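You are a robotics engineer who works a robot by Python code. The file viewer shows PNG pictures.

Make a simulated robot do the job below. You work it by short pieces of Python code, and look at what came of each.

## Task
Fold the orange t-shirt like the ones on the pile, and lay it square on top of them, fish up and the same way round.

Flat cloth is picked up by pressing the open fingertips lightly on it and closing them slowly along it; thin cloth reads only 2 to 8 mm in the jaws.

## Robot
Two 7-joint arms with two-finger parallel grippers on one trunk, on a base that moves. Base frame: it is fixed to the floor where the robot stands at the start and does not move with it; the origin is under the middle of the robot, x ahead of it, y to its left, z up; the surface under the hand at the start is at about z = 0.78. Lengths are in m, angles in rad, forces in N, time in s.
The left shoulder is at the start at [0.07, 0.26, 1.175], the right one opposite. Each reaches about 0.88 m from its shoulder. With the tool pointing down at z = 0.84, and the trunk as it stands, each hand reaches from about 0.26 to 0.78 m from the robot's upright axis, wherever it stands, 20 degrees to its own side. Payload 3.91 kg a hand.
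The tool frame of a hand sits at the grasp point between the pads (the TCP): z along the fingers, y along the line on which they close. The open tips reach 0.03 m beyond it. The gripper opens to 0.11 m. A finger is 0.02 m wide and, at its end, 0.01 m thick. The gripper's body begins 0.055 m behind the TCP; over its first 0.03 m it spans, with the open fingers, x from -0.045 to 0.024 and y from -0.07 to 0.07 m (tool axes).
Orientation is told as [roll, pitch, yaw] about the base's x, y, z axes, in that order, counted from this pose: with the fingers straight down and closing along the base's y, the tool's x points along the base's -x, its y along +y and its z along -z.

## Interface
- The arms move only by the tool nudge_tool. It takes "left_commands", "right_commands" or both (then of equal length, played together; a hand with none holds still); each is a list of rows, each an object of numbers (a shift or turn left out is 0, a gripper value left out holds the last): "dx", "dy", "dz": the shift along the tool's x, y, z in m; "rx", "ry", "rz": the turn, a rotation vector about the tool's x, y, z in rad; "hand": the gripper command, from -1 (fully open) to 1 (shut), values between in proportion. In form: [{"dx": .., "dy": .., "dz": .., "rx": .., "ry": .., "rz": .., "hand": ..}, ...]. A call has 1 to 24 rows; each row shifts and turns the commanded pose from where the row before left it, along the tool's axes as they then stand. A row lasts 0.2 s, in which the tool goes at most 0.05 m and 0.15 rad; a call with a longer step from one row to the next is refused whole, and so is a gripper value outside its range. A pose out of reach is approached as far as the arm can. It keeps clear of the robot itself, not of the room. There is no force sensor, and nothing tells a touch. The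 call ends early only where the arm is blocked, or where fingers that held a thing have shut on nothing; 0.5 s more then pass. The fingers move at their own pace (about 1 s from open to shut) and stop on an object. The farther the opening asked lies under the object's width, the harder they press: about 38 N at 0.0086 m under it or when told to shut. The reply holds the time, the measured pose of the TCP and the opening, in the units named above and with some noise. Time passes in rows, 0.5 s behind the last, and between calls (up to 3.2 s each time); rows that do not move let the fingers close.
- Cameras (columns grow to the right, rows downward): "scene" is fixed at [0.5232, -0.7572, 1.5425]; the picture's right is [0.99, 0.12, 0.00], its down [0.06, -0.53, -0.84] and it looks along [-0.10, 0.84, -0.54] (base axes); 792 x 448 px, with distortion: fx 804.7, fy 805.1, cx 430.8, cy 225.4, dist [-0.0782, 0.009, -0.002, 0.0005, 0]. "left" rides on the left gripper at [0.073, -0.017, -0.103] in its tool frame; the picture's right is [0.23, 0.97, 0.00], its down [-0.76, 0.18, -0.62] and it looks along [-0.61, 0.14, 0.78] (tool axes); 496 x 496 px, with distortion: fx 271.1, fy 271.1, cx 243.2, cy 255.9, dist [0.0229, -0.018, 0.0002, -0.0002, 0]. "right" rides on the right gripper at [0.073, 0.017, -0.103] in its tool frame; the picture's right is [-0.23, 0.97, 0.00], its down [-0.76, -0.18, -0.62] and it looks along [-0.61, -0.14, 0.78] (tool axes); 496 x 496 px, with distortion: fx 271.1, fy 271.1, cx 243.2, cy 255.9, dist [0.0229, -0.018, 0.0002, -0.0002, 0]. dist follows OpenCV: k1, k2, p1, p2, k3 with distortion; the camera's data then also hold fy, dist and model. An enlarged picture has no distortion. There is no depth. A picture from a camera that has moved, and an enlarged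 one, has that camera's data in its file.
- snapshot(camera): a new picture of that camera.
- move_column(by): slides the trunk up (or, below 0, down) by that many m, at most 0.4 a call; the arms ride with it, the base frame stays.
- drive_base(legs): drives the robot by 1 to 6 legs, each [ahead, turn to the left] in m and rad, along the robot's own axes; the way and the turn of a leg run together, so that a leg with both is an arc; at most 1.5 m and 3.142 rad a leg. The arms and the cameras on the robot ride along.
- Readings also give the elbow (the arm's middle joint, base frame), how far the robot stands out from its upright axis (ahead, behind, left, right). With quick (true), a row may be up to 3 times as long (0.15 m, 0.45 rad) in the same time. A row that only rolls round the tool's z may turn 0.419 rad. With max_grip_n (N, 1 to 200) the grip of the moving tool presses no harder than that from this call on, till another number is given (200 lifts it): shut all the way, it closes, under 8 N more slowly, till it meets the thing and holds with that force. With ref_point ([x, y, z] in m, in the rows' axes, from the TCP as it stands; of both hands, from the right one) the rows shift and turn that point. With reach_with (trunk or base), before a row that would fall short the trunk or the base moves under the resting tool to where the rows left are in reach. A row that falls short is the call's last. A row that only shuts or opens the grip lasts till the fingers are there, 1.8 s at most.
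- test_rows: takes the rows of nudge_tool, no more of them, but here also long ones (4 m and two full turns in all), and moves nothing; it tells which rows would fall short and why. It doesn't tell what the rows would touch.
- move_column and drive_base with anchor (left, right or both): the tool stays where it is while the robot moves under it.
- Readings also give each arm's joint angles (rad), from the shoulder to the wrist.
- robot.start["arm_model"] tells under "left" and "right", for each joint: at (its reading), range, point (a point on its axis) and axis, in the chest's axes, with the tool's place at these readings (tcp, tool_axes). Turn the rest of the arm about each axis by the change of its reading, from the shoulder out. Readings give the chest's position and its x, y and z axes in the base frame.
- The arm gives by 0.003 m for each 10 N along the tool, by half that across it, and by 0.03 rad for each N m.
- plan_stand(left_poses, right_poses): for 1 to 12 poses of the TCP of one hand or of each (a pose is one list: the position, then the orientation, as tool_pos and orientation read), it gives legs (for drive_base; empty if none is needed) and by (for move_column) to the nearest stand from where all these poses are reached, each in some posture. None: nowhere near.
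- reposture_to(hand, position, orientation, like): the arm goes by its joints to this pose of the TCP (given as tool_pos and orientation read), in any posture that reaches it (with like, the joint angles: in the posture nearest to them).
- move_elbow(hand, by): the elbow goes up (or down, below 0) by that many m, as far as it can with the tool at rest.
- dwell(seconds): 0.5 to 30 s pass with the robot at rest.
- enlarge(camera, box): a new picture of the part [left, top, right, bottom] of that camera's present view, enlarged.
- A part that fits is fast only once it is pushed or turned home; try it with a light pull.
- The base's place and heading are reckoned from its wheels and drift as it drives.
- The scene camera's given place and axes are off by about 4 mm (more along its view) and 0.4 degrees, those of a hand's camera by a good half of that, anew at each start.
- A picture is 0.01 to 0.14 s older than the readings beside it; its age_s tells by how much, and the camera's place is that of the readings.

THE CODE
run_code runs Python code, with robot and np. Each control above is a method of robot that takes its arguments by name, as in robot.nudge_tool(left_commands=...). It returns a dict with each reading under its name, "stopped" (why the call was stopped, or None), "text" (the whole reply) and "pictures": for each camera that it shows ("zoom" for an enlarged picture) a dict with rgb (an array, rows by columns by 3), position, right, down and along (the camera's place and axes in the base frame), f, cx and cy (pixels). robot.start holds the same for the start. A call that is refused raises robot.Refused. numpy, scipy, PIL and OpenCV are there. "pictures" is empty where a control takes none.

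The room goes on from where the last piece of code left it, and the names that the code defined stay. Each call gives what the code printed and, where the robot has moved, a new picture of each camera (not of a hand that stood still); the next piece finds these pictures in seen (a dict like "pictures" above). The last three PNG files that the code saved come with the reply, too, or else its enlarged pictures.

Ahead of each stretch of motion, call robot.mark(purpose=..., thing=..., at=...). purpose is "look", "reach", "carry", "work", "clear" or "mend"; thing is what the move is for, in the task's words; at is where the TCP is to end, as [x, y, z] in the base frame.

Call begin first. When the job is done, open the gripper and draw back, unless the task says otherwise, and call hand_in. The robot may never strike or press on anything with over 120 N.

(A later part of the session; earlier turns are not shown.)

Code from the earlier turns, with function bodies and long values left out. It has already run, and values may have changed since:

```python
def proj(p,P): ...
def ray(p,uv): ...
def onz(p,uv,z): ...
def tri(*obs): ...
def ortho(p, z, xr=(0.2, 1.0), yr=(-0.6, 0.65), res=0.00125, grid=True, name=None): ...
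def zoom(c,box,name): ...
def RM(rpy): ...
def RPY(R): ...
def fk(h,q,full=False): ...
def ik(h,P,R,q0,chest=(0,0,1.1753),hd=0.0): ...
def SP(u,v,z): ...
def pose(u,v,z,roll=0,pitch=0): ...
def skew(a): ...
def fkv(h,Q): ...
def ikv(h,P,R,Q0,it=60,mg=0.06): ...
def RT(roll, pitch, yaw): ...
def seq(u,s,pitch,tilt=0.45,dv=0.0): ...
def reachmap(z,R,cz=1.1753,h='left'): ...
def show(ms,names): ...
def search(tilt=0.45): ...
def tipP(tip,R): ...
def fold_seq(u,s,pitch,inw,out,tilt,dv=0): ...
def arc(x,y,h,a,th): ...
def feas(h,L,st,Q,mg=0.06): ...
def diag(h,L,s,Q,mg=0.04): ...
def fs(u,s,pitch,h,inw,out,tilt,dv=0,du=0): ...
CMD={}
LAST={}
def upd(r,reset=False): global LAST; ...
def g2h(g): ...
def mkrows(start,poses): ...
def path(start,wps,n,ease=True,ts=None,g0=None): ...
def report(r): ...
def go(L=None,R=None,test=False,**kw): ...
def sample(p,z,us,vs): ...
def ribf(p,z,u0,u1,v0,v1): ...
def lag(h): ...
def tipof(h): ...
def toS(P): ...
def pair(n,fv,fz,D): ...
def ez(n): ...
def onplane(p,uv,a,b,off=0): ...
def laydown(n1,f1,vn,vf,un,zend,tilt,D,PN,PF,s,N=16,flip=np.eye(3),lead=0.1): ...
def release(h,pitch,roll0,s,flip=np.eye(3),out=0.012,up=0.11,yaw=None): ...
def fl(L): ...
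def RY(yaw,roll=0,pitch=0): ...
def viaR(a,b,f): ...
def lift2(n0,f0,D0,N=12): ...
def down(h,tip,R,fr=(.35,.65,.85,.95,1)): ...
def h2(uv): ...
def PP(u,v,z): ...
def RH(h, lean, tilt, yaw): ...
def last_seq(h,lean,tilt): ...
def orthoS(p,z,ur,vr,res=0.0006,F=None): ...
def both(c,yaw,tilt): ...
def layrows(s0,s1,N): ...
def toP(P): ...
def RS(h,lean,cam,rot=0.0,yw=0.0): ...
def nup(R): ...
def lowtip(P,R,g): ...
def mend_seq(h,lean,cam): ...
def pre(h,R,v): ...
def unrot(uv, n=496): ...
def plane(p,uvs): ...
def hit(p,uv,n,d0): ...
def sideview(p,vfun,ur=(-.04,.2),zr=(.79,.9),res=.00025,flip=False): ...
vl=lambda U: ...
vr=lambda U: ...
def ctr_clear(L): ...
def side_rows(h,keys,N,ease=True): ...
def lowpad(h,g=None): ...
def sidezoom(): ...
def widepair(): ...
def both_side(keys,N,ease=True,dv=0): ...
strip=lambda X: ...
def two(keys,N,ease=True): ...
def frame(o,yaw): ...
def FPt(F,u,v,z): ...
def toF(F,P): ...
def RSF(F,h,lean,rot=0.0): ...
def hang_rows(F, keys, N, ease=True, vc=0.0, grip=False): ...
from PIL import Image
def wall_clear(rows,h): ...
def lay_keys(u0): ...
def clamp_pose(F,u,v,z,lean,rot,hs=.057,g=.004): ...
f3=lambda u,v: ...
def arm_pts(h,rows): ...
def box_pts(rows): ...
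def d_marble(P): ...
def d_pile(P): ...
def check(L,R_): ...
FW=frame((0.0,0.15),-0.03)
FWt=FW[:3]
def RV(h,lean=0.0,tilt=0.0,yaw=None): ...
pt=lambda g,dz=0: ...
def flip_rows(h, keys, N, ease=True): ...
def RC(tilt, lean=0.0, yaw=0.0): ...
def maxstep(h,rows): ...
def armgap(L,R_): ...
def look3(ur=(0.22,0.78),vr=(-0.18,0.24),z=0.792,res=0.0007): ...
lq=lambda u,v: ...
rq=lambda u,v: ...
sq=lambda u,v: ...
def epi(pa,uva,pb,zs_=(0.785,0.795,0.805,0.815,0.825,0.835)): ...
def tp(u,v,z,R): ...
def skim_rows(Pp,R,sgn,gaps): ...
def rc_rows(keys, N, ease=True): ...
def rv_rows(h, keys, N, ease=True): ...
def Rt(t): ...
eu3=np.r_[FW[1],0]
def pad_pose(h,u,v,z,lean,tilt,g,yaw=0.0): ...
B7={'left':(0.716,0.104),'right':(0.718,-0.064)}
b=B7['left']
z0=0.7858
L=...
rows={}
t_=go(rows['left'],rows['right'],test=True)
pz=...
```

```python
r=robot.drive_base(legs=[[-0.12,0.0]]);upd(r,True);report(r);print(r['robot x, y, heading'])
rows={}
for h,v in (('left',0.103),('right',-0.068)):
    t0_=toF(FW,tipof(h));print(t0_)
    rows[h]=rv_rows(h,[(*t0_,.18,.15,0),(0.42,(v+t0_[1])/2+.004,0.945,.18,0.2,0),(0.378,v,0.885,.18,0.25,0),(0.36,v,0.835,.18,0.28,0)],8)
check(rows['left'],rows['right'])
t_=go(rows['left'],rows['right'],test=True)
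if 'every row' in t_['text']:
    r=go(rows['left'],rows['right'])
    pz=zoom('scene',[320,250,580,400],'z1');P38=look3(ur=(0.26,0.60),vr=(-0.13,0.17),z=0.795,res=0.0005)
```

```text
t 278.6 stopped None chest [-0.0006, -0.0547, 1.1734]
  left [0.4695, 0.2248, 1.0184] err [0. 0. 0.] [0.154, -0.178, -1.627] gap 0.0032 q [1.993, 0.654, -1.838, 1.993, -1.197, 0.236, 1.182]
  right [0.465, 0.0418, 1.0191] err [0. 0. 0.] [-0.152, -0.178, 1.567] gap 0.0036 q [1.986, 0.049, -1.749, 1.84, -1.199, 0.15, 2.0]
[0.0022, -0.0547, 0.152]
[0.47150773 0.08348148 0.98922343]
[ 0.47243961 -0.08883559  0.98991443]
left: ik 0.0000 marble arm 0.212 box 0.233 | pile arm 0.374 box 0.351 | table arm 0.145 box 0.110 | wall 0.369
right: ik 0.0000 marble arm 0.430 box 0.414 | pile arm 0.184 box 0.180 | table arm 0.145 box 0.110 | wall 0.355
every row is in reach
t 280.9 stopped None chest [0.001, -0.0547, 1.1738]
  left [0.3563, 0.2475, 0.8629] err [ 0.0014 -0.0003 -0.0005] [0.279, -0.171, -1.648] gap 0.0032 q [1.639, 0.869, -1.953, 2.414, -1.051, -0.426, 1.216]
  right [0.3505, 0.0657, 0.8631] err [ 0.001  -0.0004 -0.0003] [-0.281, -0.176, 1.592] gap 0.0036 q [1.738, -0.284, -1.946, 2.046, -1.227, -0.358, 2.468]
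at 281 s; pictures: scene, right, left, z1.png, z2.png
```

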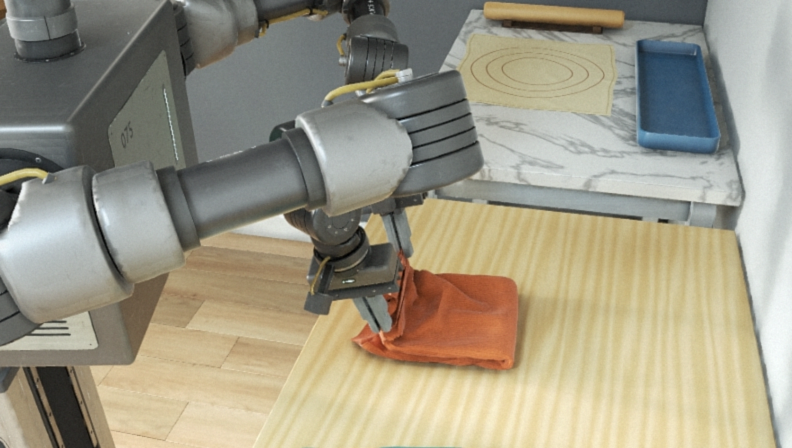

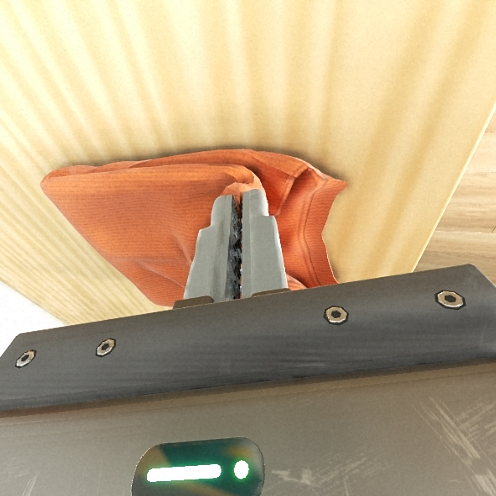

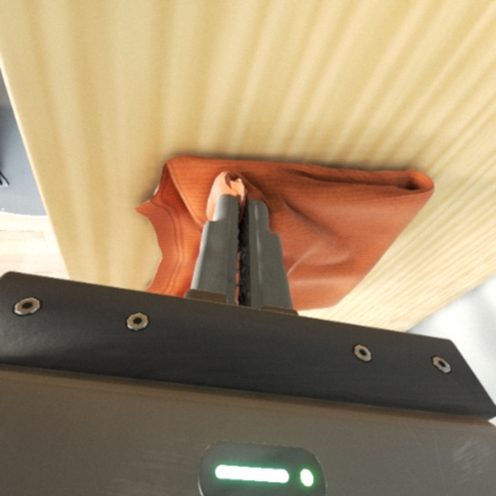

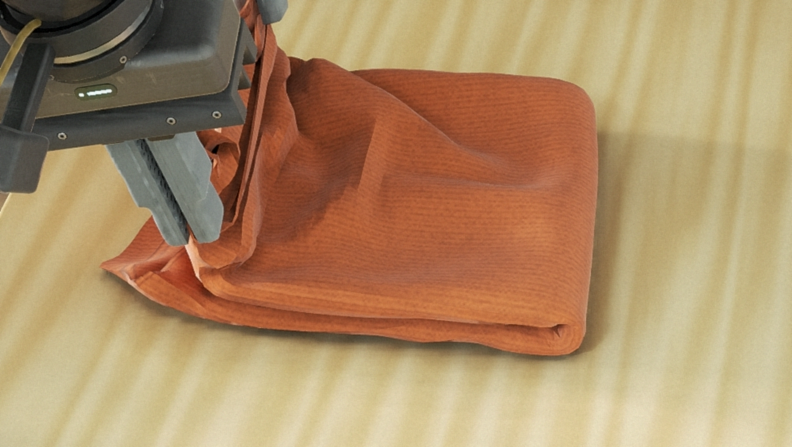

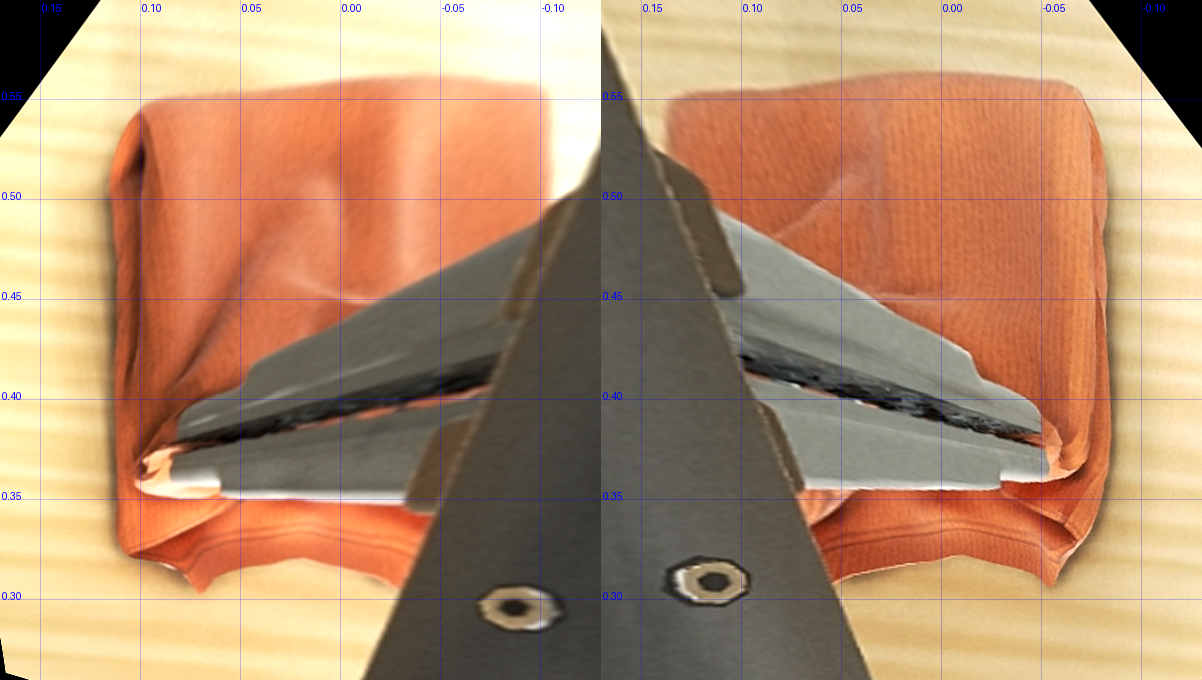

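```python
rows={}
for h,v,ue in (('left',0.103,0.338),('right',-0.069,0.333)):
    t0_=toF(FW,tipof(h))
    rows[h]=rv_rows(h,[(*t0_,.18,.28,0),(ue+.008,v,0.823,.2,0.27,0),(ue,v,0.811,.22,0.25,0)],4)
    vv=0.099 if h=='left' else -0.066
    rows[h]+=rv_rows(h,[(ue,v,0.811,.22,0.25,0,0.004),(ue-.002,v,0.814,.22,0.24,0,0.025),(0.327,vv,0.822,.22,0.2,0,0.058)],4,False)
    rows[h]+=[rows[h][-1]]
check(rows['left'],rows['right'])
t_=go(rows['left'],rows['right'],test=True)
if 'every row' in t_['text']:
    r=go(rows['left'],rows['right'])
    pz=zoom('scene',[320,250,580,400],'z1');P39=look3(ur=(0.26,0.60),vr=(-0.13,0.17),z=0.795,res=0.0005)
```

```text
left: ik 0.0000 marble arm 0.200 box 0.225 | pile arm 0.373 box 0.348 | table arm 0.121 box 0.087 | wall 0.489
right: ik 0.0000 marble arm 0.431 box 0.415 | pile arm 0.165 box 0.171 | table arm 0.121 box 0.087 | wall 0.476
every row is in reach
t 283.2 stopped None chest [0.0006, -0.0542, 1.1741]
  left [0.3248, 0.2458, 0.85] err [ 0.0006 -0.0001 -0.0007] [0.206, -0.215, -1.642] gap 0.0576 q [1.592, 0.906, -1.957, 2.445, -1.033, -0.398, 1.204]
  right [0.32, 0.068, 0.8506] err [ 0.0011  0.0001 -0.0001] [-0.202, -0.218, 1.585] gap 0.0576 q [1.695, -0.284, -1.95, 2.082, -1.176, -0.387, 2.494]
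at 283 s; pictures: scene, right, left, z1.png, z2.png
```

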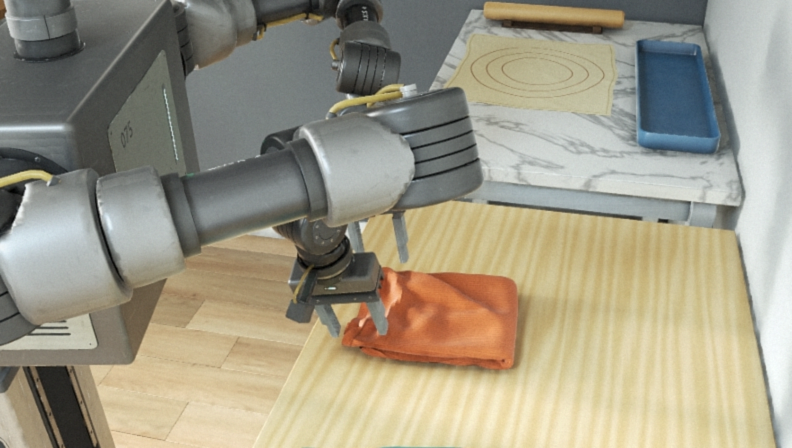

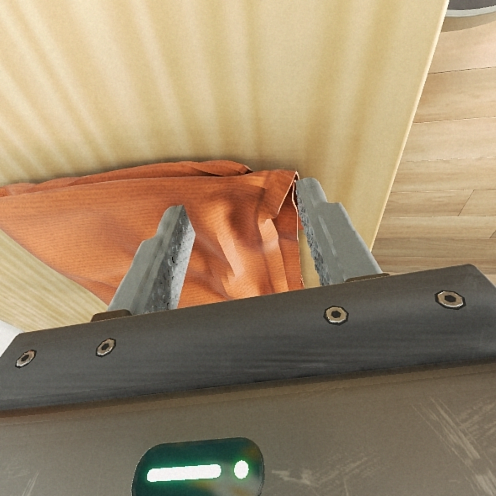

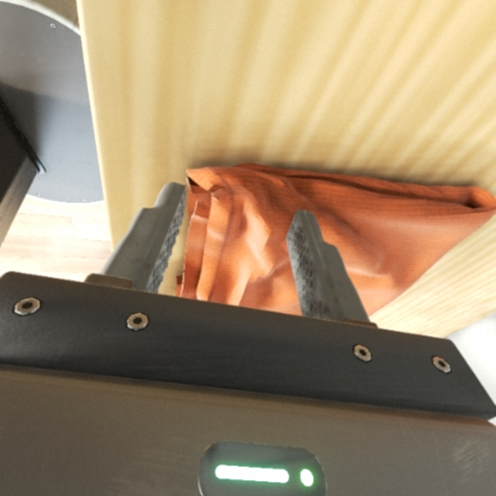

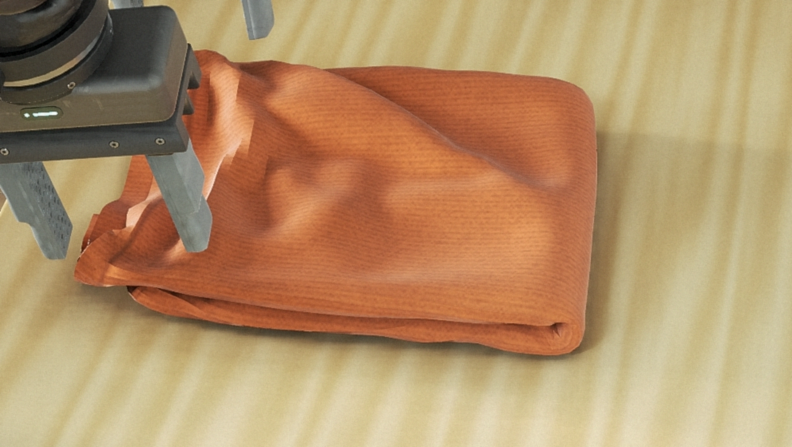

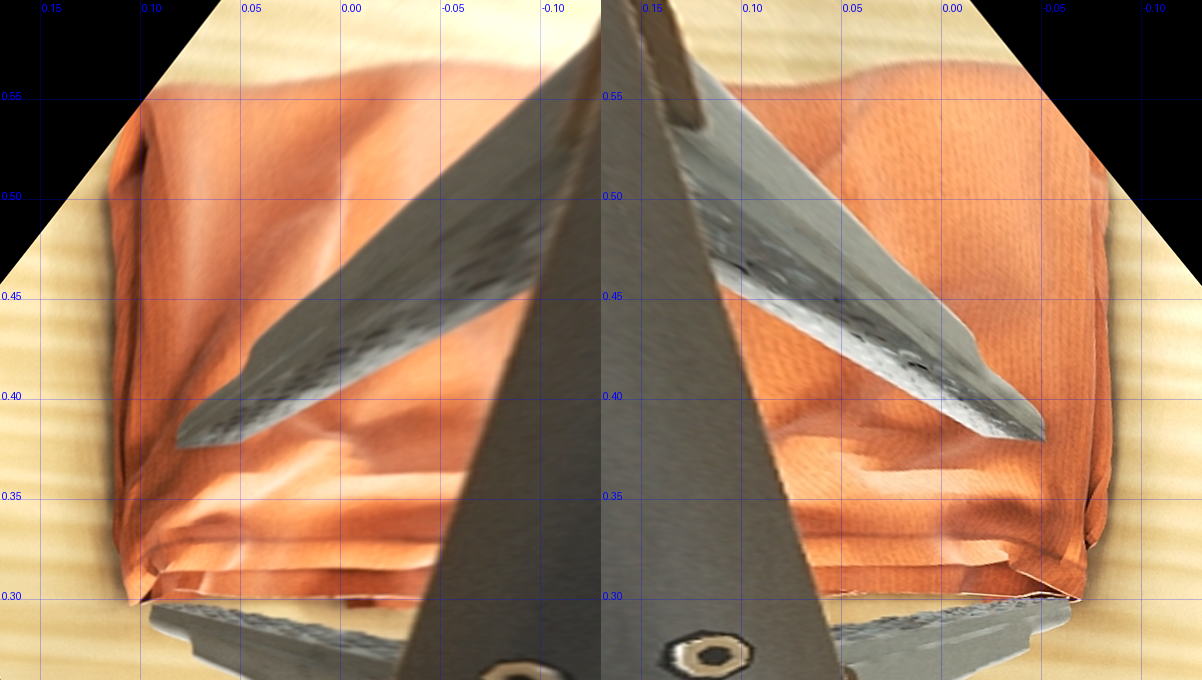

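```python
def far_pose(h,u,v,zf,zn,lean,g,tmax=0.27):
    """far pad tip at (u,v,zf); near pad tip as low as zn"""
    tl=min(tmax,np.arcsin(np.clip((zf-zn)/g/np.cos(lean),-1,1)));R=RV(h,lean,tl);sg=np.sign(R[:,1]@eu3)
    return (tipP(FPt(FW,u,v,zf)-sg*R[:,1]*g/2,R),R)
C8={'left':(0.349,0.099),'right':(0.351,-0.067)};LN8={'left':0.12,'right':0.18};G8=0.062
rows={};cl={}
for h in C8:
    t1=far_pose(h,*C8[h],0.7905,0.7838,LN8[h],G8)
    rows[h]=path(CMD[h],[(t1[0]+[0,0,.014],t1[1],G8),(t1[0],t1[1],G8)],6,g0=G8)
    cl[h]=[far_pose(h,*C8[h],0.7905,0.7838,LN8[h],g)+(gc,) for g,gc in ((.058,.055),(.051,.048),(.044,.041),(.037,.034),(.030,.027),(.024,.021),(.018,0.0),(.014,0.0),(.012,0.0),(.012,0.0))]
t_=go(rows['left']+cl['left'],rows['right']+cl['right'],test=True)
if 'every row' in t_['text']:
    robot.mark(purpose='reach',thing='folded orange t-shirt',at=[float(x) for x in (cl['left'][-1][0]+cl['right'][-1][0])/2])
    r=go(rows['left'],rows['right']);print(lag('left'),lag('right'))
    a=robot.enlarge(camera='left',box=[110,90,390,370])['pictures']['zoom'];b=robot.enlarge(camera='right',box=[110,90,390,370])['pictures']['zoom']
    Image.fromarray(np.hstack([a['rgb'],b['rgb']])).save('z2.png')
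```

```text
every row is in reach
t 284.8 stopped None chest [0.0009, -0.0547, 1.1742]
  left [0.3192, 0.2427, 0.8165] err [ 0.0013 -0.0004 -0.0002] [0.108, -0.124, -1.616] gap 0.0616 q [1.564, 0.77, -2.035, 2.375, -1.08, -0.41, 1.302]
  right [0.316, 0.0673, 0.8164] err [ 0.0014 -0.0009 -0.    ] [-0.117, -0.178, 1.566] gap 0.0616 q [1.602, -0.262, -1.986, 1.993, -1.129, -0.349, 2.381]
-0.0002330298629895644 -3.171242400501484e-05
at 285 s; pictures: scene, right, left, z2.png
```

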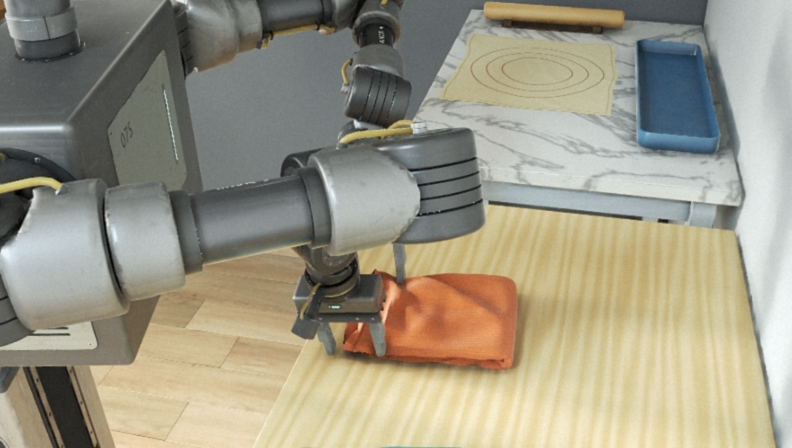

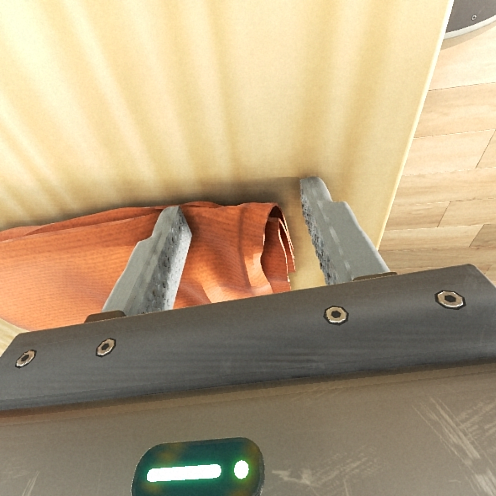

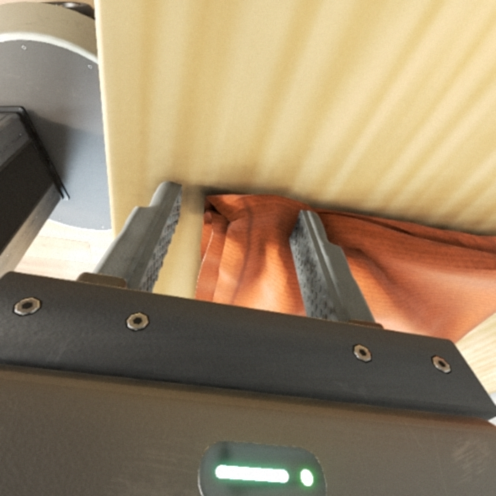

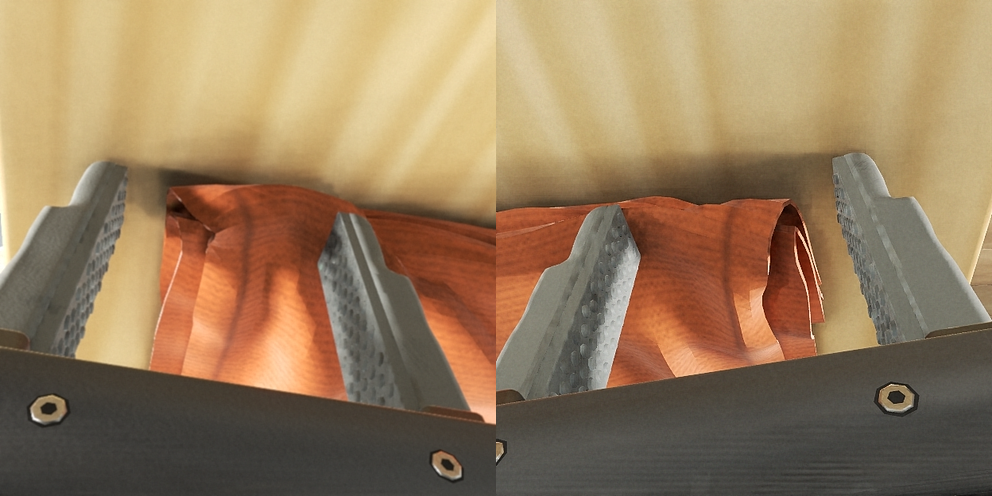

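```python
C8={'left':(0.349,0.097),'right':(0.351,-0.064)}
cl={}
for h in C8:
    cl[h]=[far_pose(h,*C8[h],0.788,0.7828,LN8[h],g)+(gc,) for g,gc in ((.062,.062),(.058,.055),(.051,.048),(.044,.041),(.037,.034),(.030,.027),(.024,.021),(.018,0.0),(.014,0.0),(.012,0.0),(.012,0.0))]
t_=go(cl['left'],cl['right'],test=True)
if 'every row' in t_['text']:
    r=go(cl['left'],cl['right']);print(lag('left'),lag('right'))
    a=robot.enlarge(camera='left',box=[110,90,390,370])['pictures']['zoom'];b=robot.enlarge(camera='right',box=[110,90,390,370])['pictures']['zoom']
    Image.fromarray(np.hstack([a['rgb'],b['rgb']])).save('z2.png')
    pz=zoom('scene',[320,250,580,400],'z1')
```

```text
every row is in reach
t 287.5 stopped None chest [0.0005, -0.0547, 1.1741]
  left [0.3388, 0.2401, 0.8152] err [ 0.0007 -0.0004  0.0001] [0.272, -0.117, -1.634] gap 0.005 q [1.518, 0.787, -2.016, 2.395, -1.047, -0.606, 1.257]
  right [0.3354, 0.0702, 0.8147] err [ 0.0003 -0.0003 -0.0001] [-0.276, -0.173, 1.593] gap 0.0068 q [1.623, -0.335, -2.035, 1.976, -1.204, -0.447, 2.452]
9.518655323270675e-05 -0.00014560891033710277
at 287 s; pictures: scene, right, left, z2.png, z1.png
```

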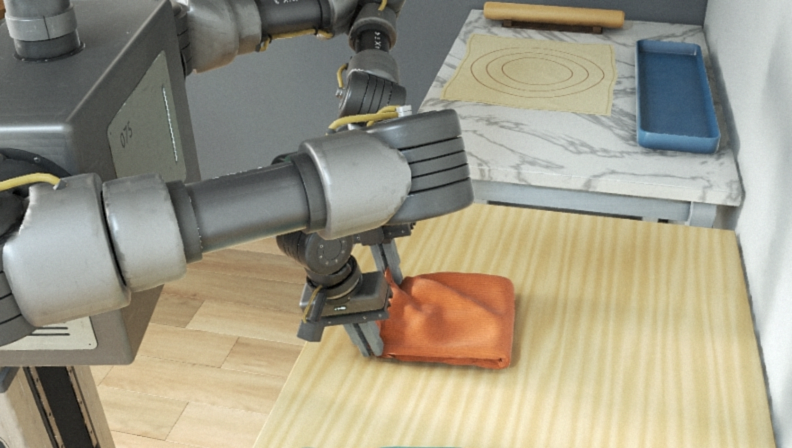

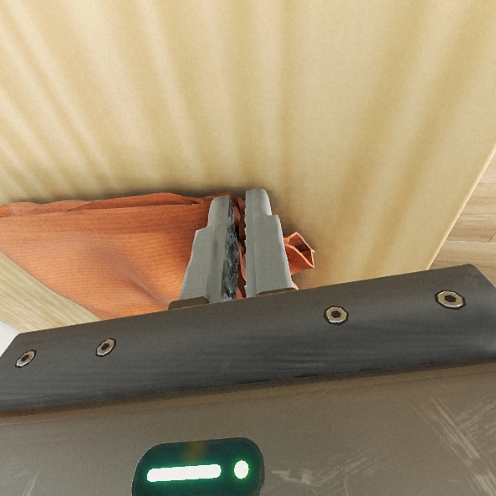

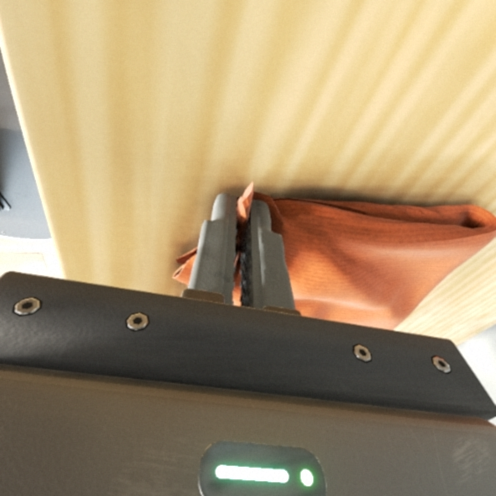

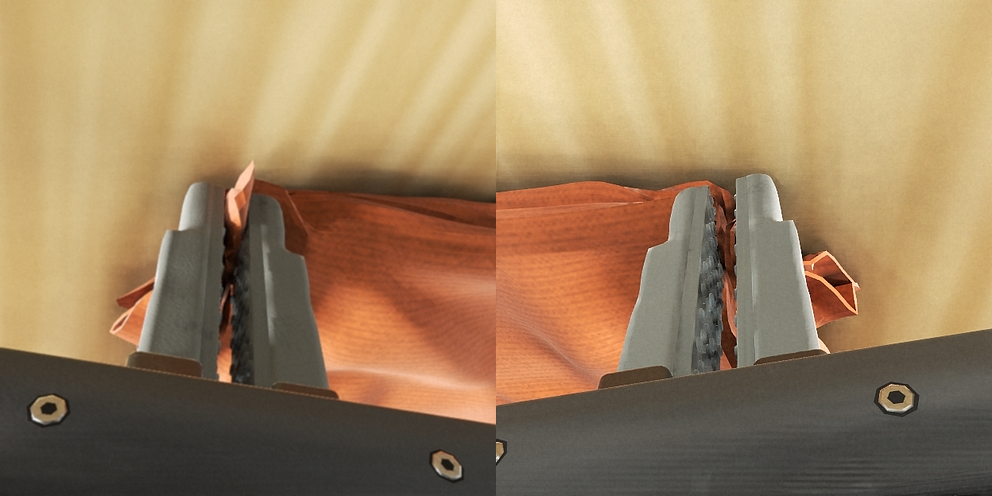

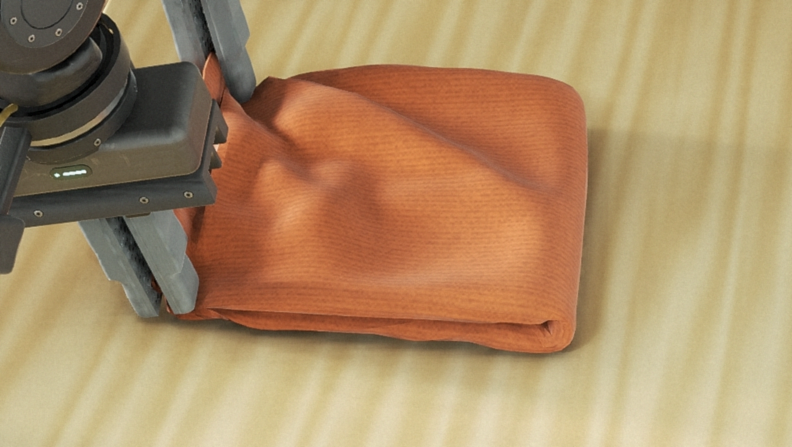

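```python
rows={}
for h,v in (('left',0.099),('right',-0.066)):
    t0_=toF(FW,tipof(h))
    rows[h]=rv_rows(h,[(*t0_,LN8[h],.27,0),(0.349,(v+t0_[1])/2,0.825,LN8[h]+.01,0.25,0),(0.372,v,0.89,0.16,0.15,0)],6)
t_=go(rows['left'],rows['right'],test=True)
if 'every row' in t_['text']:
    robot.mark(purpose='carry',thing='folded orange t-shirt',at=[float(x) for x in PP(0.2,-0.003,0.885)])
    r=go(rows['left'],rows['right'])
    pz=zoom('scene',[320,230,580,400],'z1')
```

```text
every row is in reach
t 289.3 stopped None chest [0.001, -0.0544, 1.1722]
  left [0.3719, 0.2425, 0.9185] err [ 0.0014 -0.0002 -0.0008] [0.15, -0.164, -1.62] gap 0.005 q [1.836, 0.798, -1.929, 2.36, -1.131, -0.094, 1.333]
  right [0.3664, 0.0678, 0.9188] err [ 0.0011 -0.0004 -0.0005] [-0.148, -0.159, 1.567] gap 0.0065 q [1.827, -0.162, -1.808, 2.007, -1.197, -0.103, 2.33]
at 289 s; pictures: scene, right, left, z1.png
```

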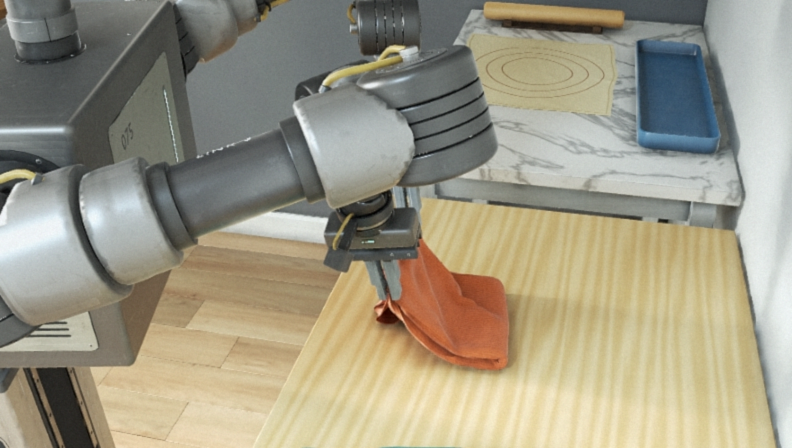

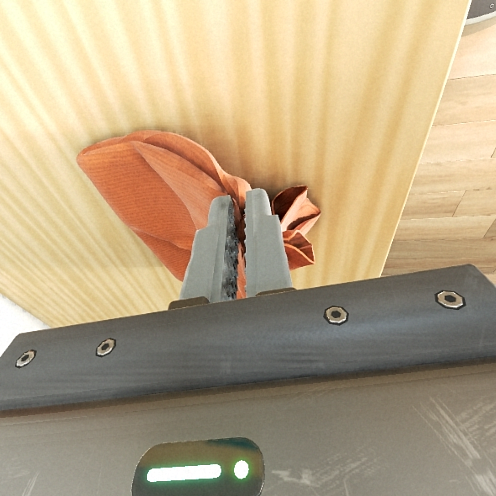

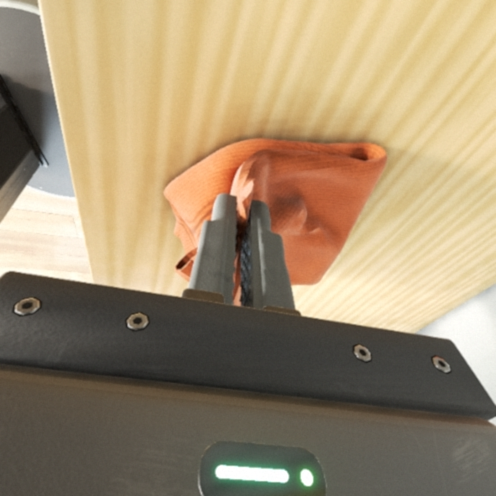

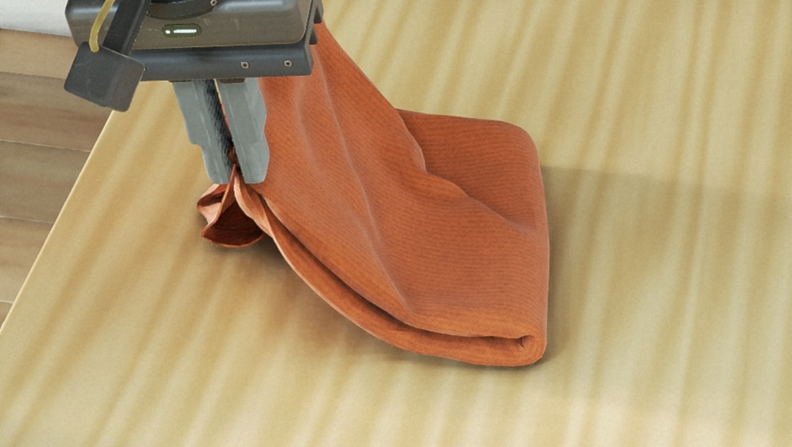

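```python
a=robot.enlarge(camera='left',box=[130,100,350,320])['pictures']['zoom'];b=robot.enlarge(camera='right',box=[140,110,350,320])['pictures']['zoom']
Image.fromarray(np.hstack([a['rgb'],b['rgb']])).resize((1488,744),Image.BICUBIC).save('z2.png')
pz=zoom('scene',[360,270,450,350],'z1')
```

```text
at 289 s; pictures: z2.png, z1.png
```

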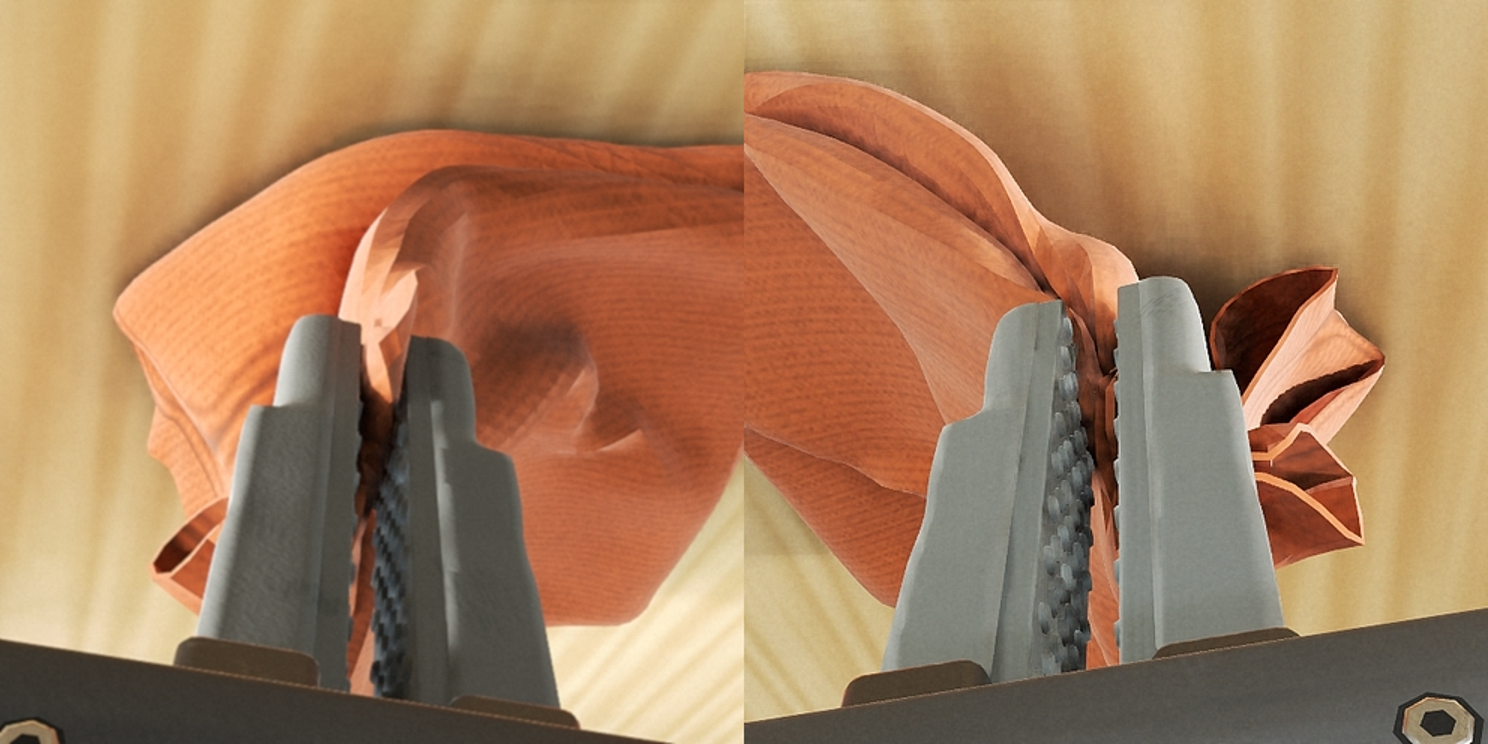

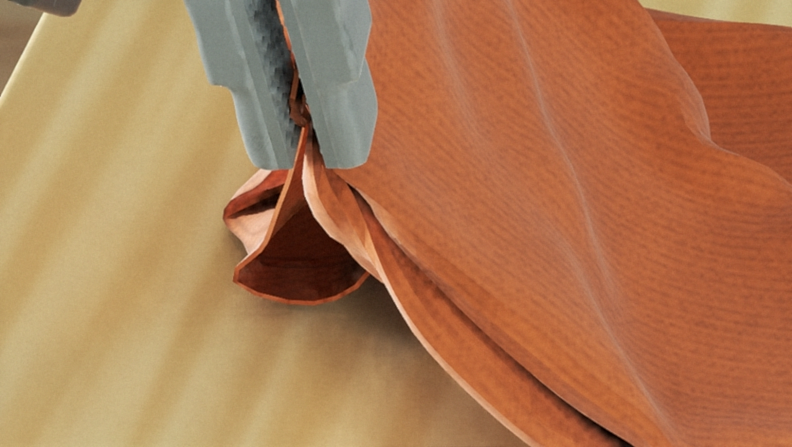

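```python
rows={}
for h,v,ue,ze in (('left',0.099,0.345,0.815),('right',-0.066,0.335,0.795)):
    t0_=toF(FW,tipof(h))
    rows[h]=rv_rows(h,[(*t0_,.16,.15,0),(ue+.008,v,0.845,.16,0.17,0),(ue,v,ze,0.16,0.18,0)],6)
t_=go(rows['left'],rows['right'],test=True)
if 'every row' in t_['text']:
    robot.mark(purpose='mend',thing='folded orange t-shirt, left shoulder',at=[float(x) for x in rows['left'][-1][0]])
    r=go(rows['left'],rows['right'])
    pz=zoom('scene',[320,250,580,400],'z1');P40=look3(ur=(0.26,0.60),vr=(-0.13,0.17),z=0.79,res=0.0005)
```

```text
every row is in reach
t 291.2 stopped None chest [0.0007, -0.0544, 1.1736]
  left [0.3436, 0.2436, 0.8429] err [ 0.0009  0.0001 -0.0012] [0.18, -0.159, -1.628] gap 0.005 q [1.613, 0.815, -1.983, 2.377, -1.068, -0.377, 1.255]
  right [0.3277, 0.069, 0.8236] err [ 0.0003 -0.0004 -0.0005] [-0.185, -0.161, 1.573] gap 0.0065 q [1.637, -0.295, -1.991, 1.984, -1.169, -0.354, 2.416]
at 292 s; pictures: scene, right, left, z1.png, z2.png
```

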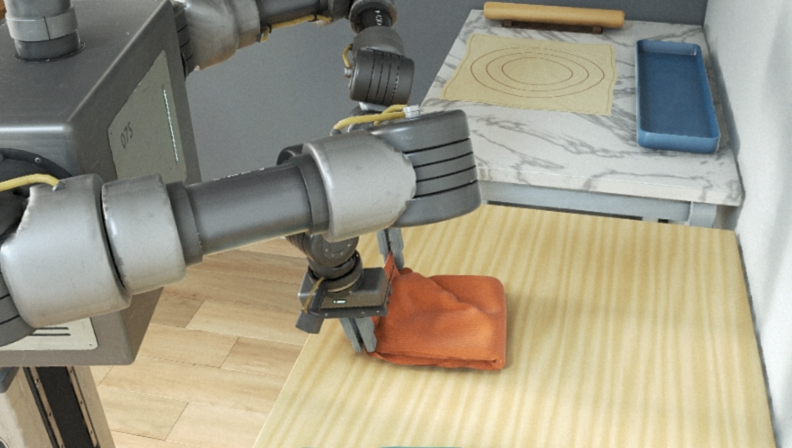

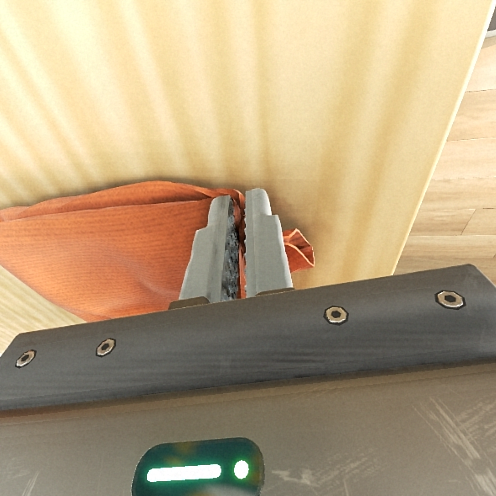

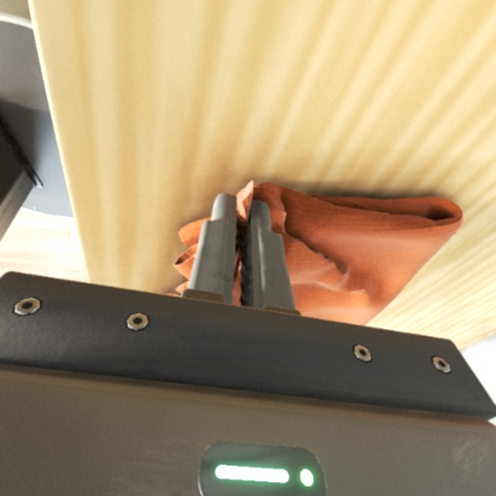

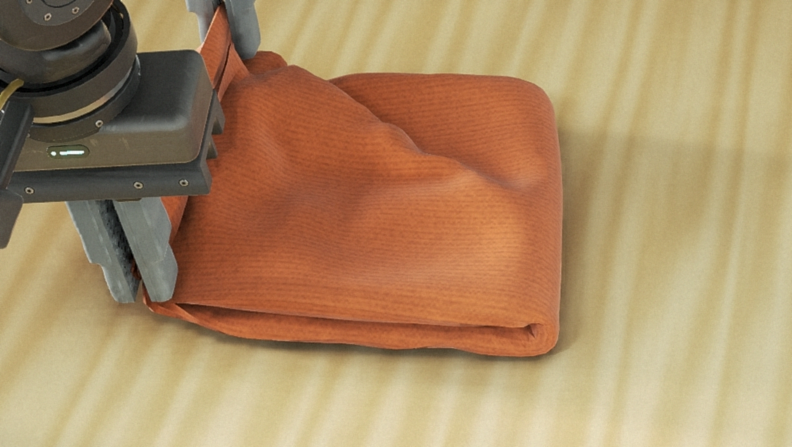

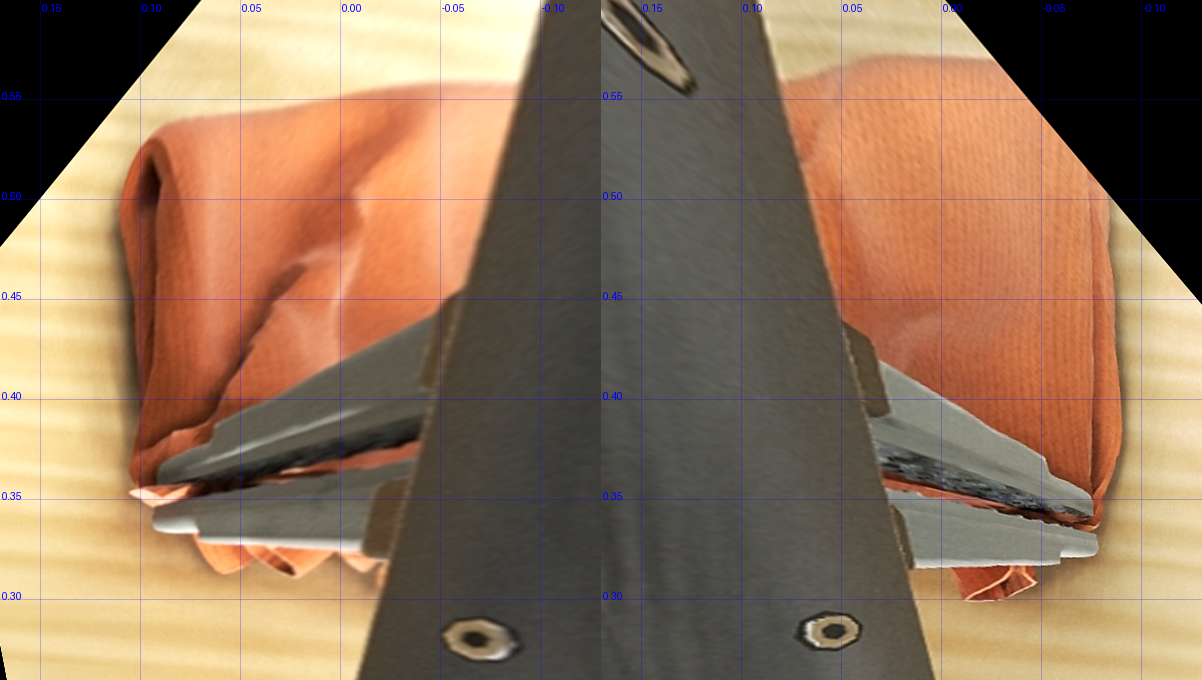

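```python
t0_=toF(FW,tipof('left'))
L=rv_rows('left',[(*t0_,.16,.18,0),(0.36,0.098,0.832,.16,0.12,0),(0.378,0.097,0.838,0.16,0.05,0)],4)
r=go(L,None)
zl1=zoom('left',[100,90,420,410],'zl1');Image.fromarray(orthoS(zl1,0.79,(0.27,0.50),(-0.05,0.16),0.0003,FWt)).save('z2.png')
```

```text
t 292.7 stopped None chest [0.0011, -0.0545, 1.1732]
  left [0.3808, 0.2401, 0.8669] err [ 0.0014 -0.0003 -0.0007] [0.045, -0.161, -1.607] gap 0.005 q [1.71, 0.738, -1.967, 2.204, -1.1, -0.082, 1.23]
  right [0.3283, 0.0689, 0.8238] err [ 0.0009 -0.0005 -0.0003] [-0.185, -0.162, 1.571] gap 0.0065 q [1.639, -0.293, -1.99, 1.986, -1.169, -0.354, 2.417]
at 293 s; pictures: scene, left, zl1.png, z2.png
```

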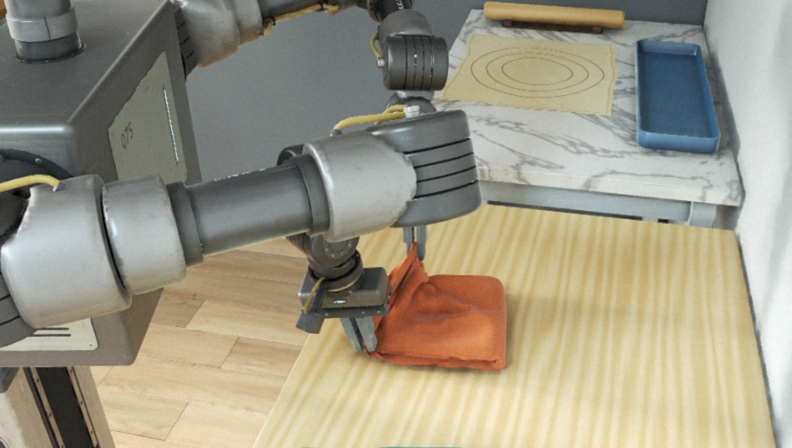

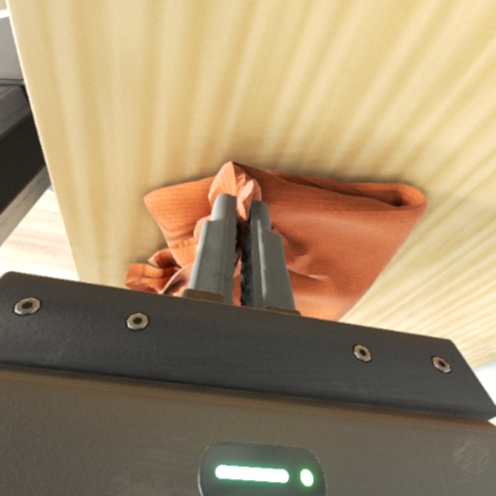

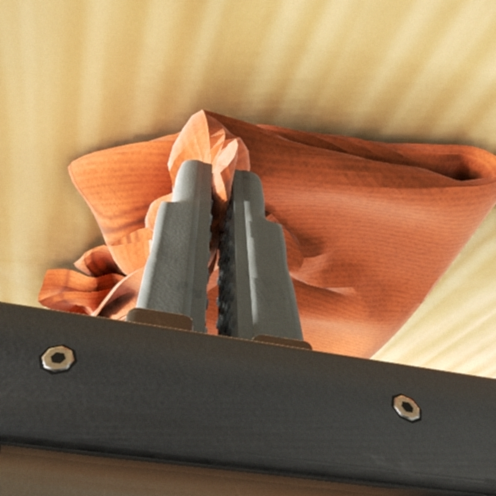

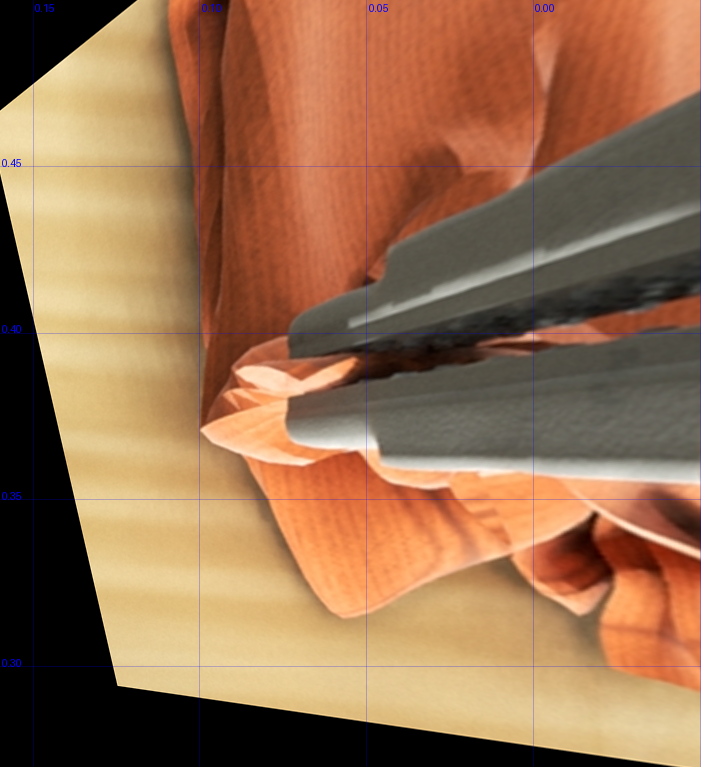

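```python
t0_=toF(FW,tipof('left'))
L1=rv_rows('left',[(*t0_,.16,.05,0),(0.348,0.078,0.828,.14,0.25,.15),(0.343,0.066,0.806,0.12,0.33,.28),(0.349,0.064,0.7895,0.1,0.33,.3)],8)
L2=rv_rows('left',[(0.349,0.064,0.7895,0.1,0.33,.3),(0.341,0.085,0.789,0.1,0.3,.15),(0.337,0.105,0.789,0.12,0.27,0.0)],7)
print(maxstep('left',L1+L2),armgap(L1+L2,[CMD['right']]*15))
t_=go(L1+L2,None,test=True)
if 'every row' in t_['text']:
    r=go(L1,None);print(lag('left'))
    zl1=zoom('left',[100,90,420,410],'zl1')
```

```text
(np.float64(0.013), np.float64(0.088)) {'arm': np.float64(0.049), 'box': np.float64(0.035), 'camL': np.float64(0.149), 'camR': np.float64(0.141), 'boxarm': np.float64(0.051)}
every row is in reach
t 294.8 stopped None chest [0.0002, -0.0548, 1.1735]
  left [0.3409, 0.2037, 0.8181] err [ 0.0003 -0.0001  0.0004] [0.332, -0.096, -1.333] gap 0.005 q [1.649, 0.393, -2.251, 2.452, -1.138, -0.771, 2.061]
  right [0.3277, 0.0683, 0.8238] err [ 0.0003 -0.0011 -0.0003] [-0.185, -0.161, 1.573] gap 0.0065 q [1.637, -0.293, -1.991, 1.984, -1.169, -0.354, 2.416]
0.00036051782979606983
at 295 s; pictures: scene, left, zl1.png
```

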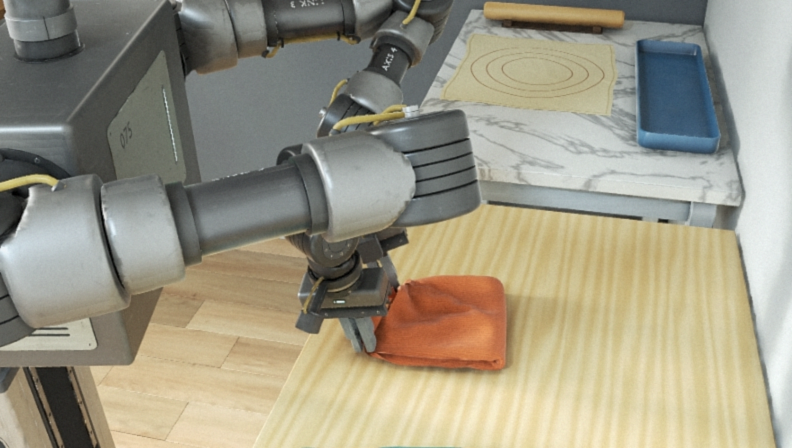

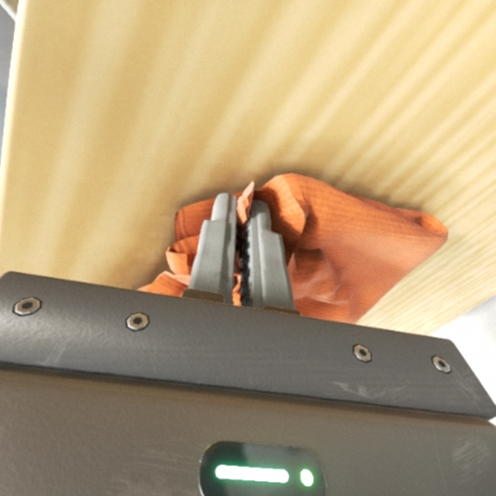

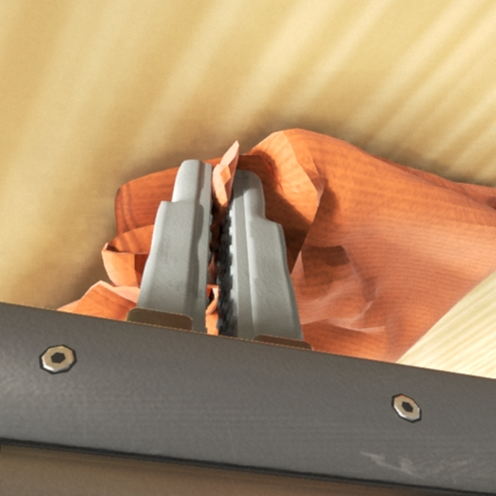

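```python
r=go(L2,None);print(lag('left'))
zl1=zoom('left',[100,90,420,410],'zl1');pz=zoom('scene',[320,250,580,400],'z1');P41=look3(ur=(0.26,0.60),vr=(-0.13,0.17),z=0.79,res=0.0005)
```

```text
t 296.6 stopped None chest [0.0007, -0.0543, 1.1734]
  left [0.333, 0.2487, 0.8168] err [ 0.0008  0.     -0.0009] [0.27, -0.12, -1.632] gap 0.005 q [1.59, 0.799, -2.126, 2.409, -0.96, -0.606, 1.225]
  right [0.3279, 0.0688, 0.8237] err [ 0.0005 -0.0006 -0.0004] [-0.183, -0.161, 1.573] gap 0.0065 q [1.639, -0.293, -1.99, 1.984, -1.169, -0.354, 2.416]
-0.000905202066900368
at 297 s; pictures: scene, left, zl1.png, z1.png, z2.png
```

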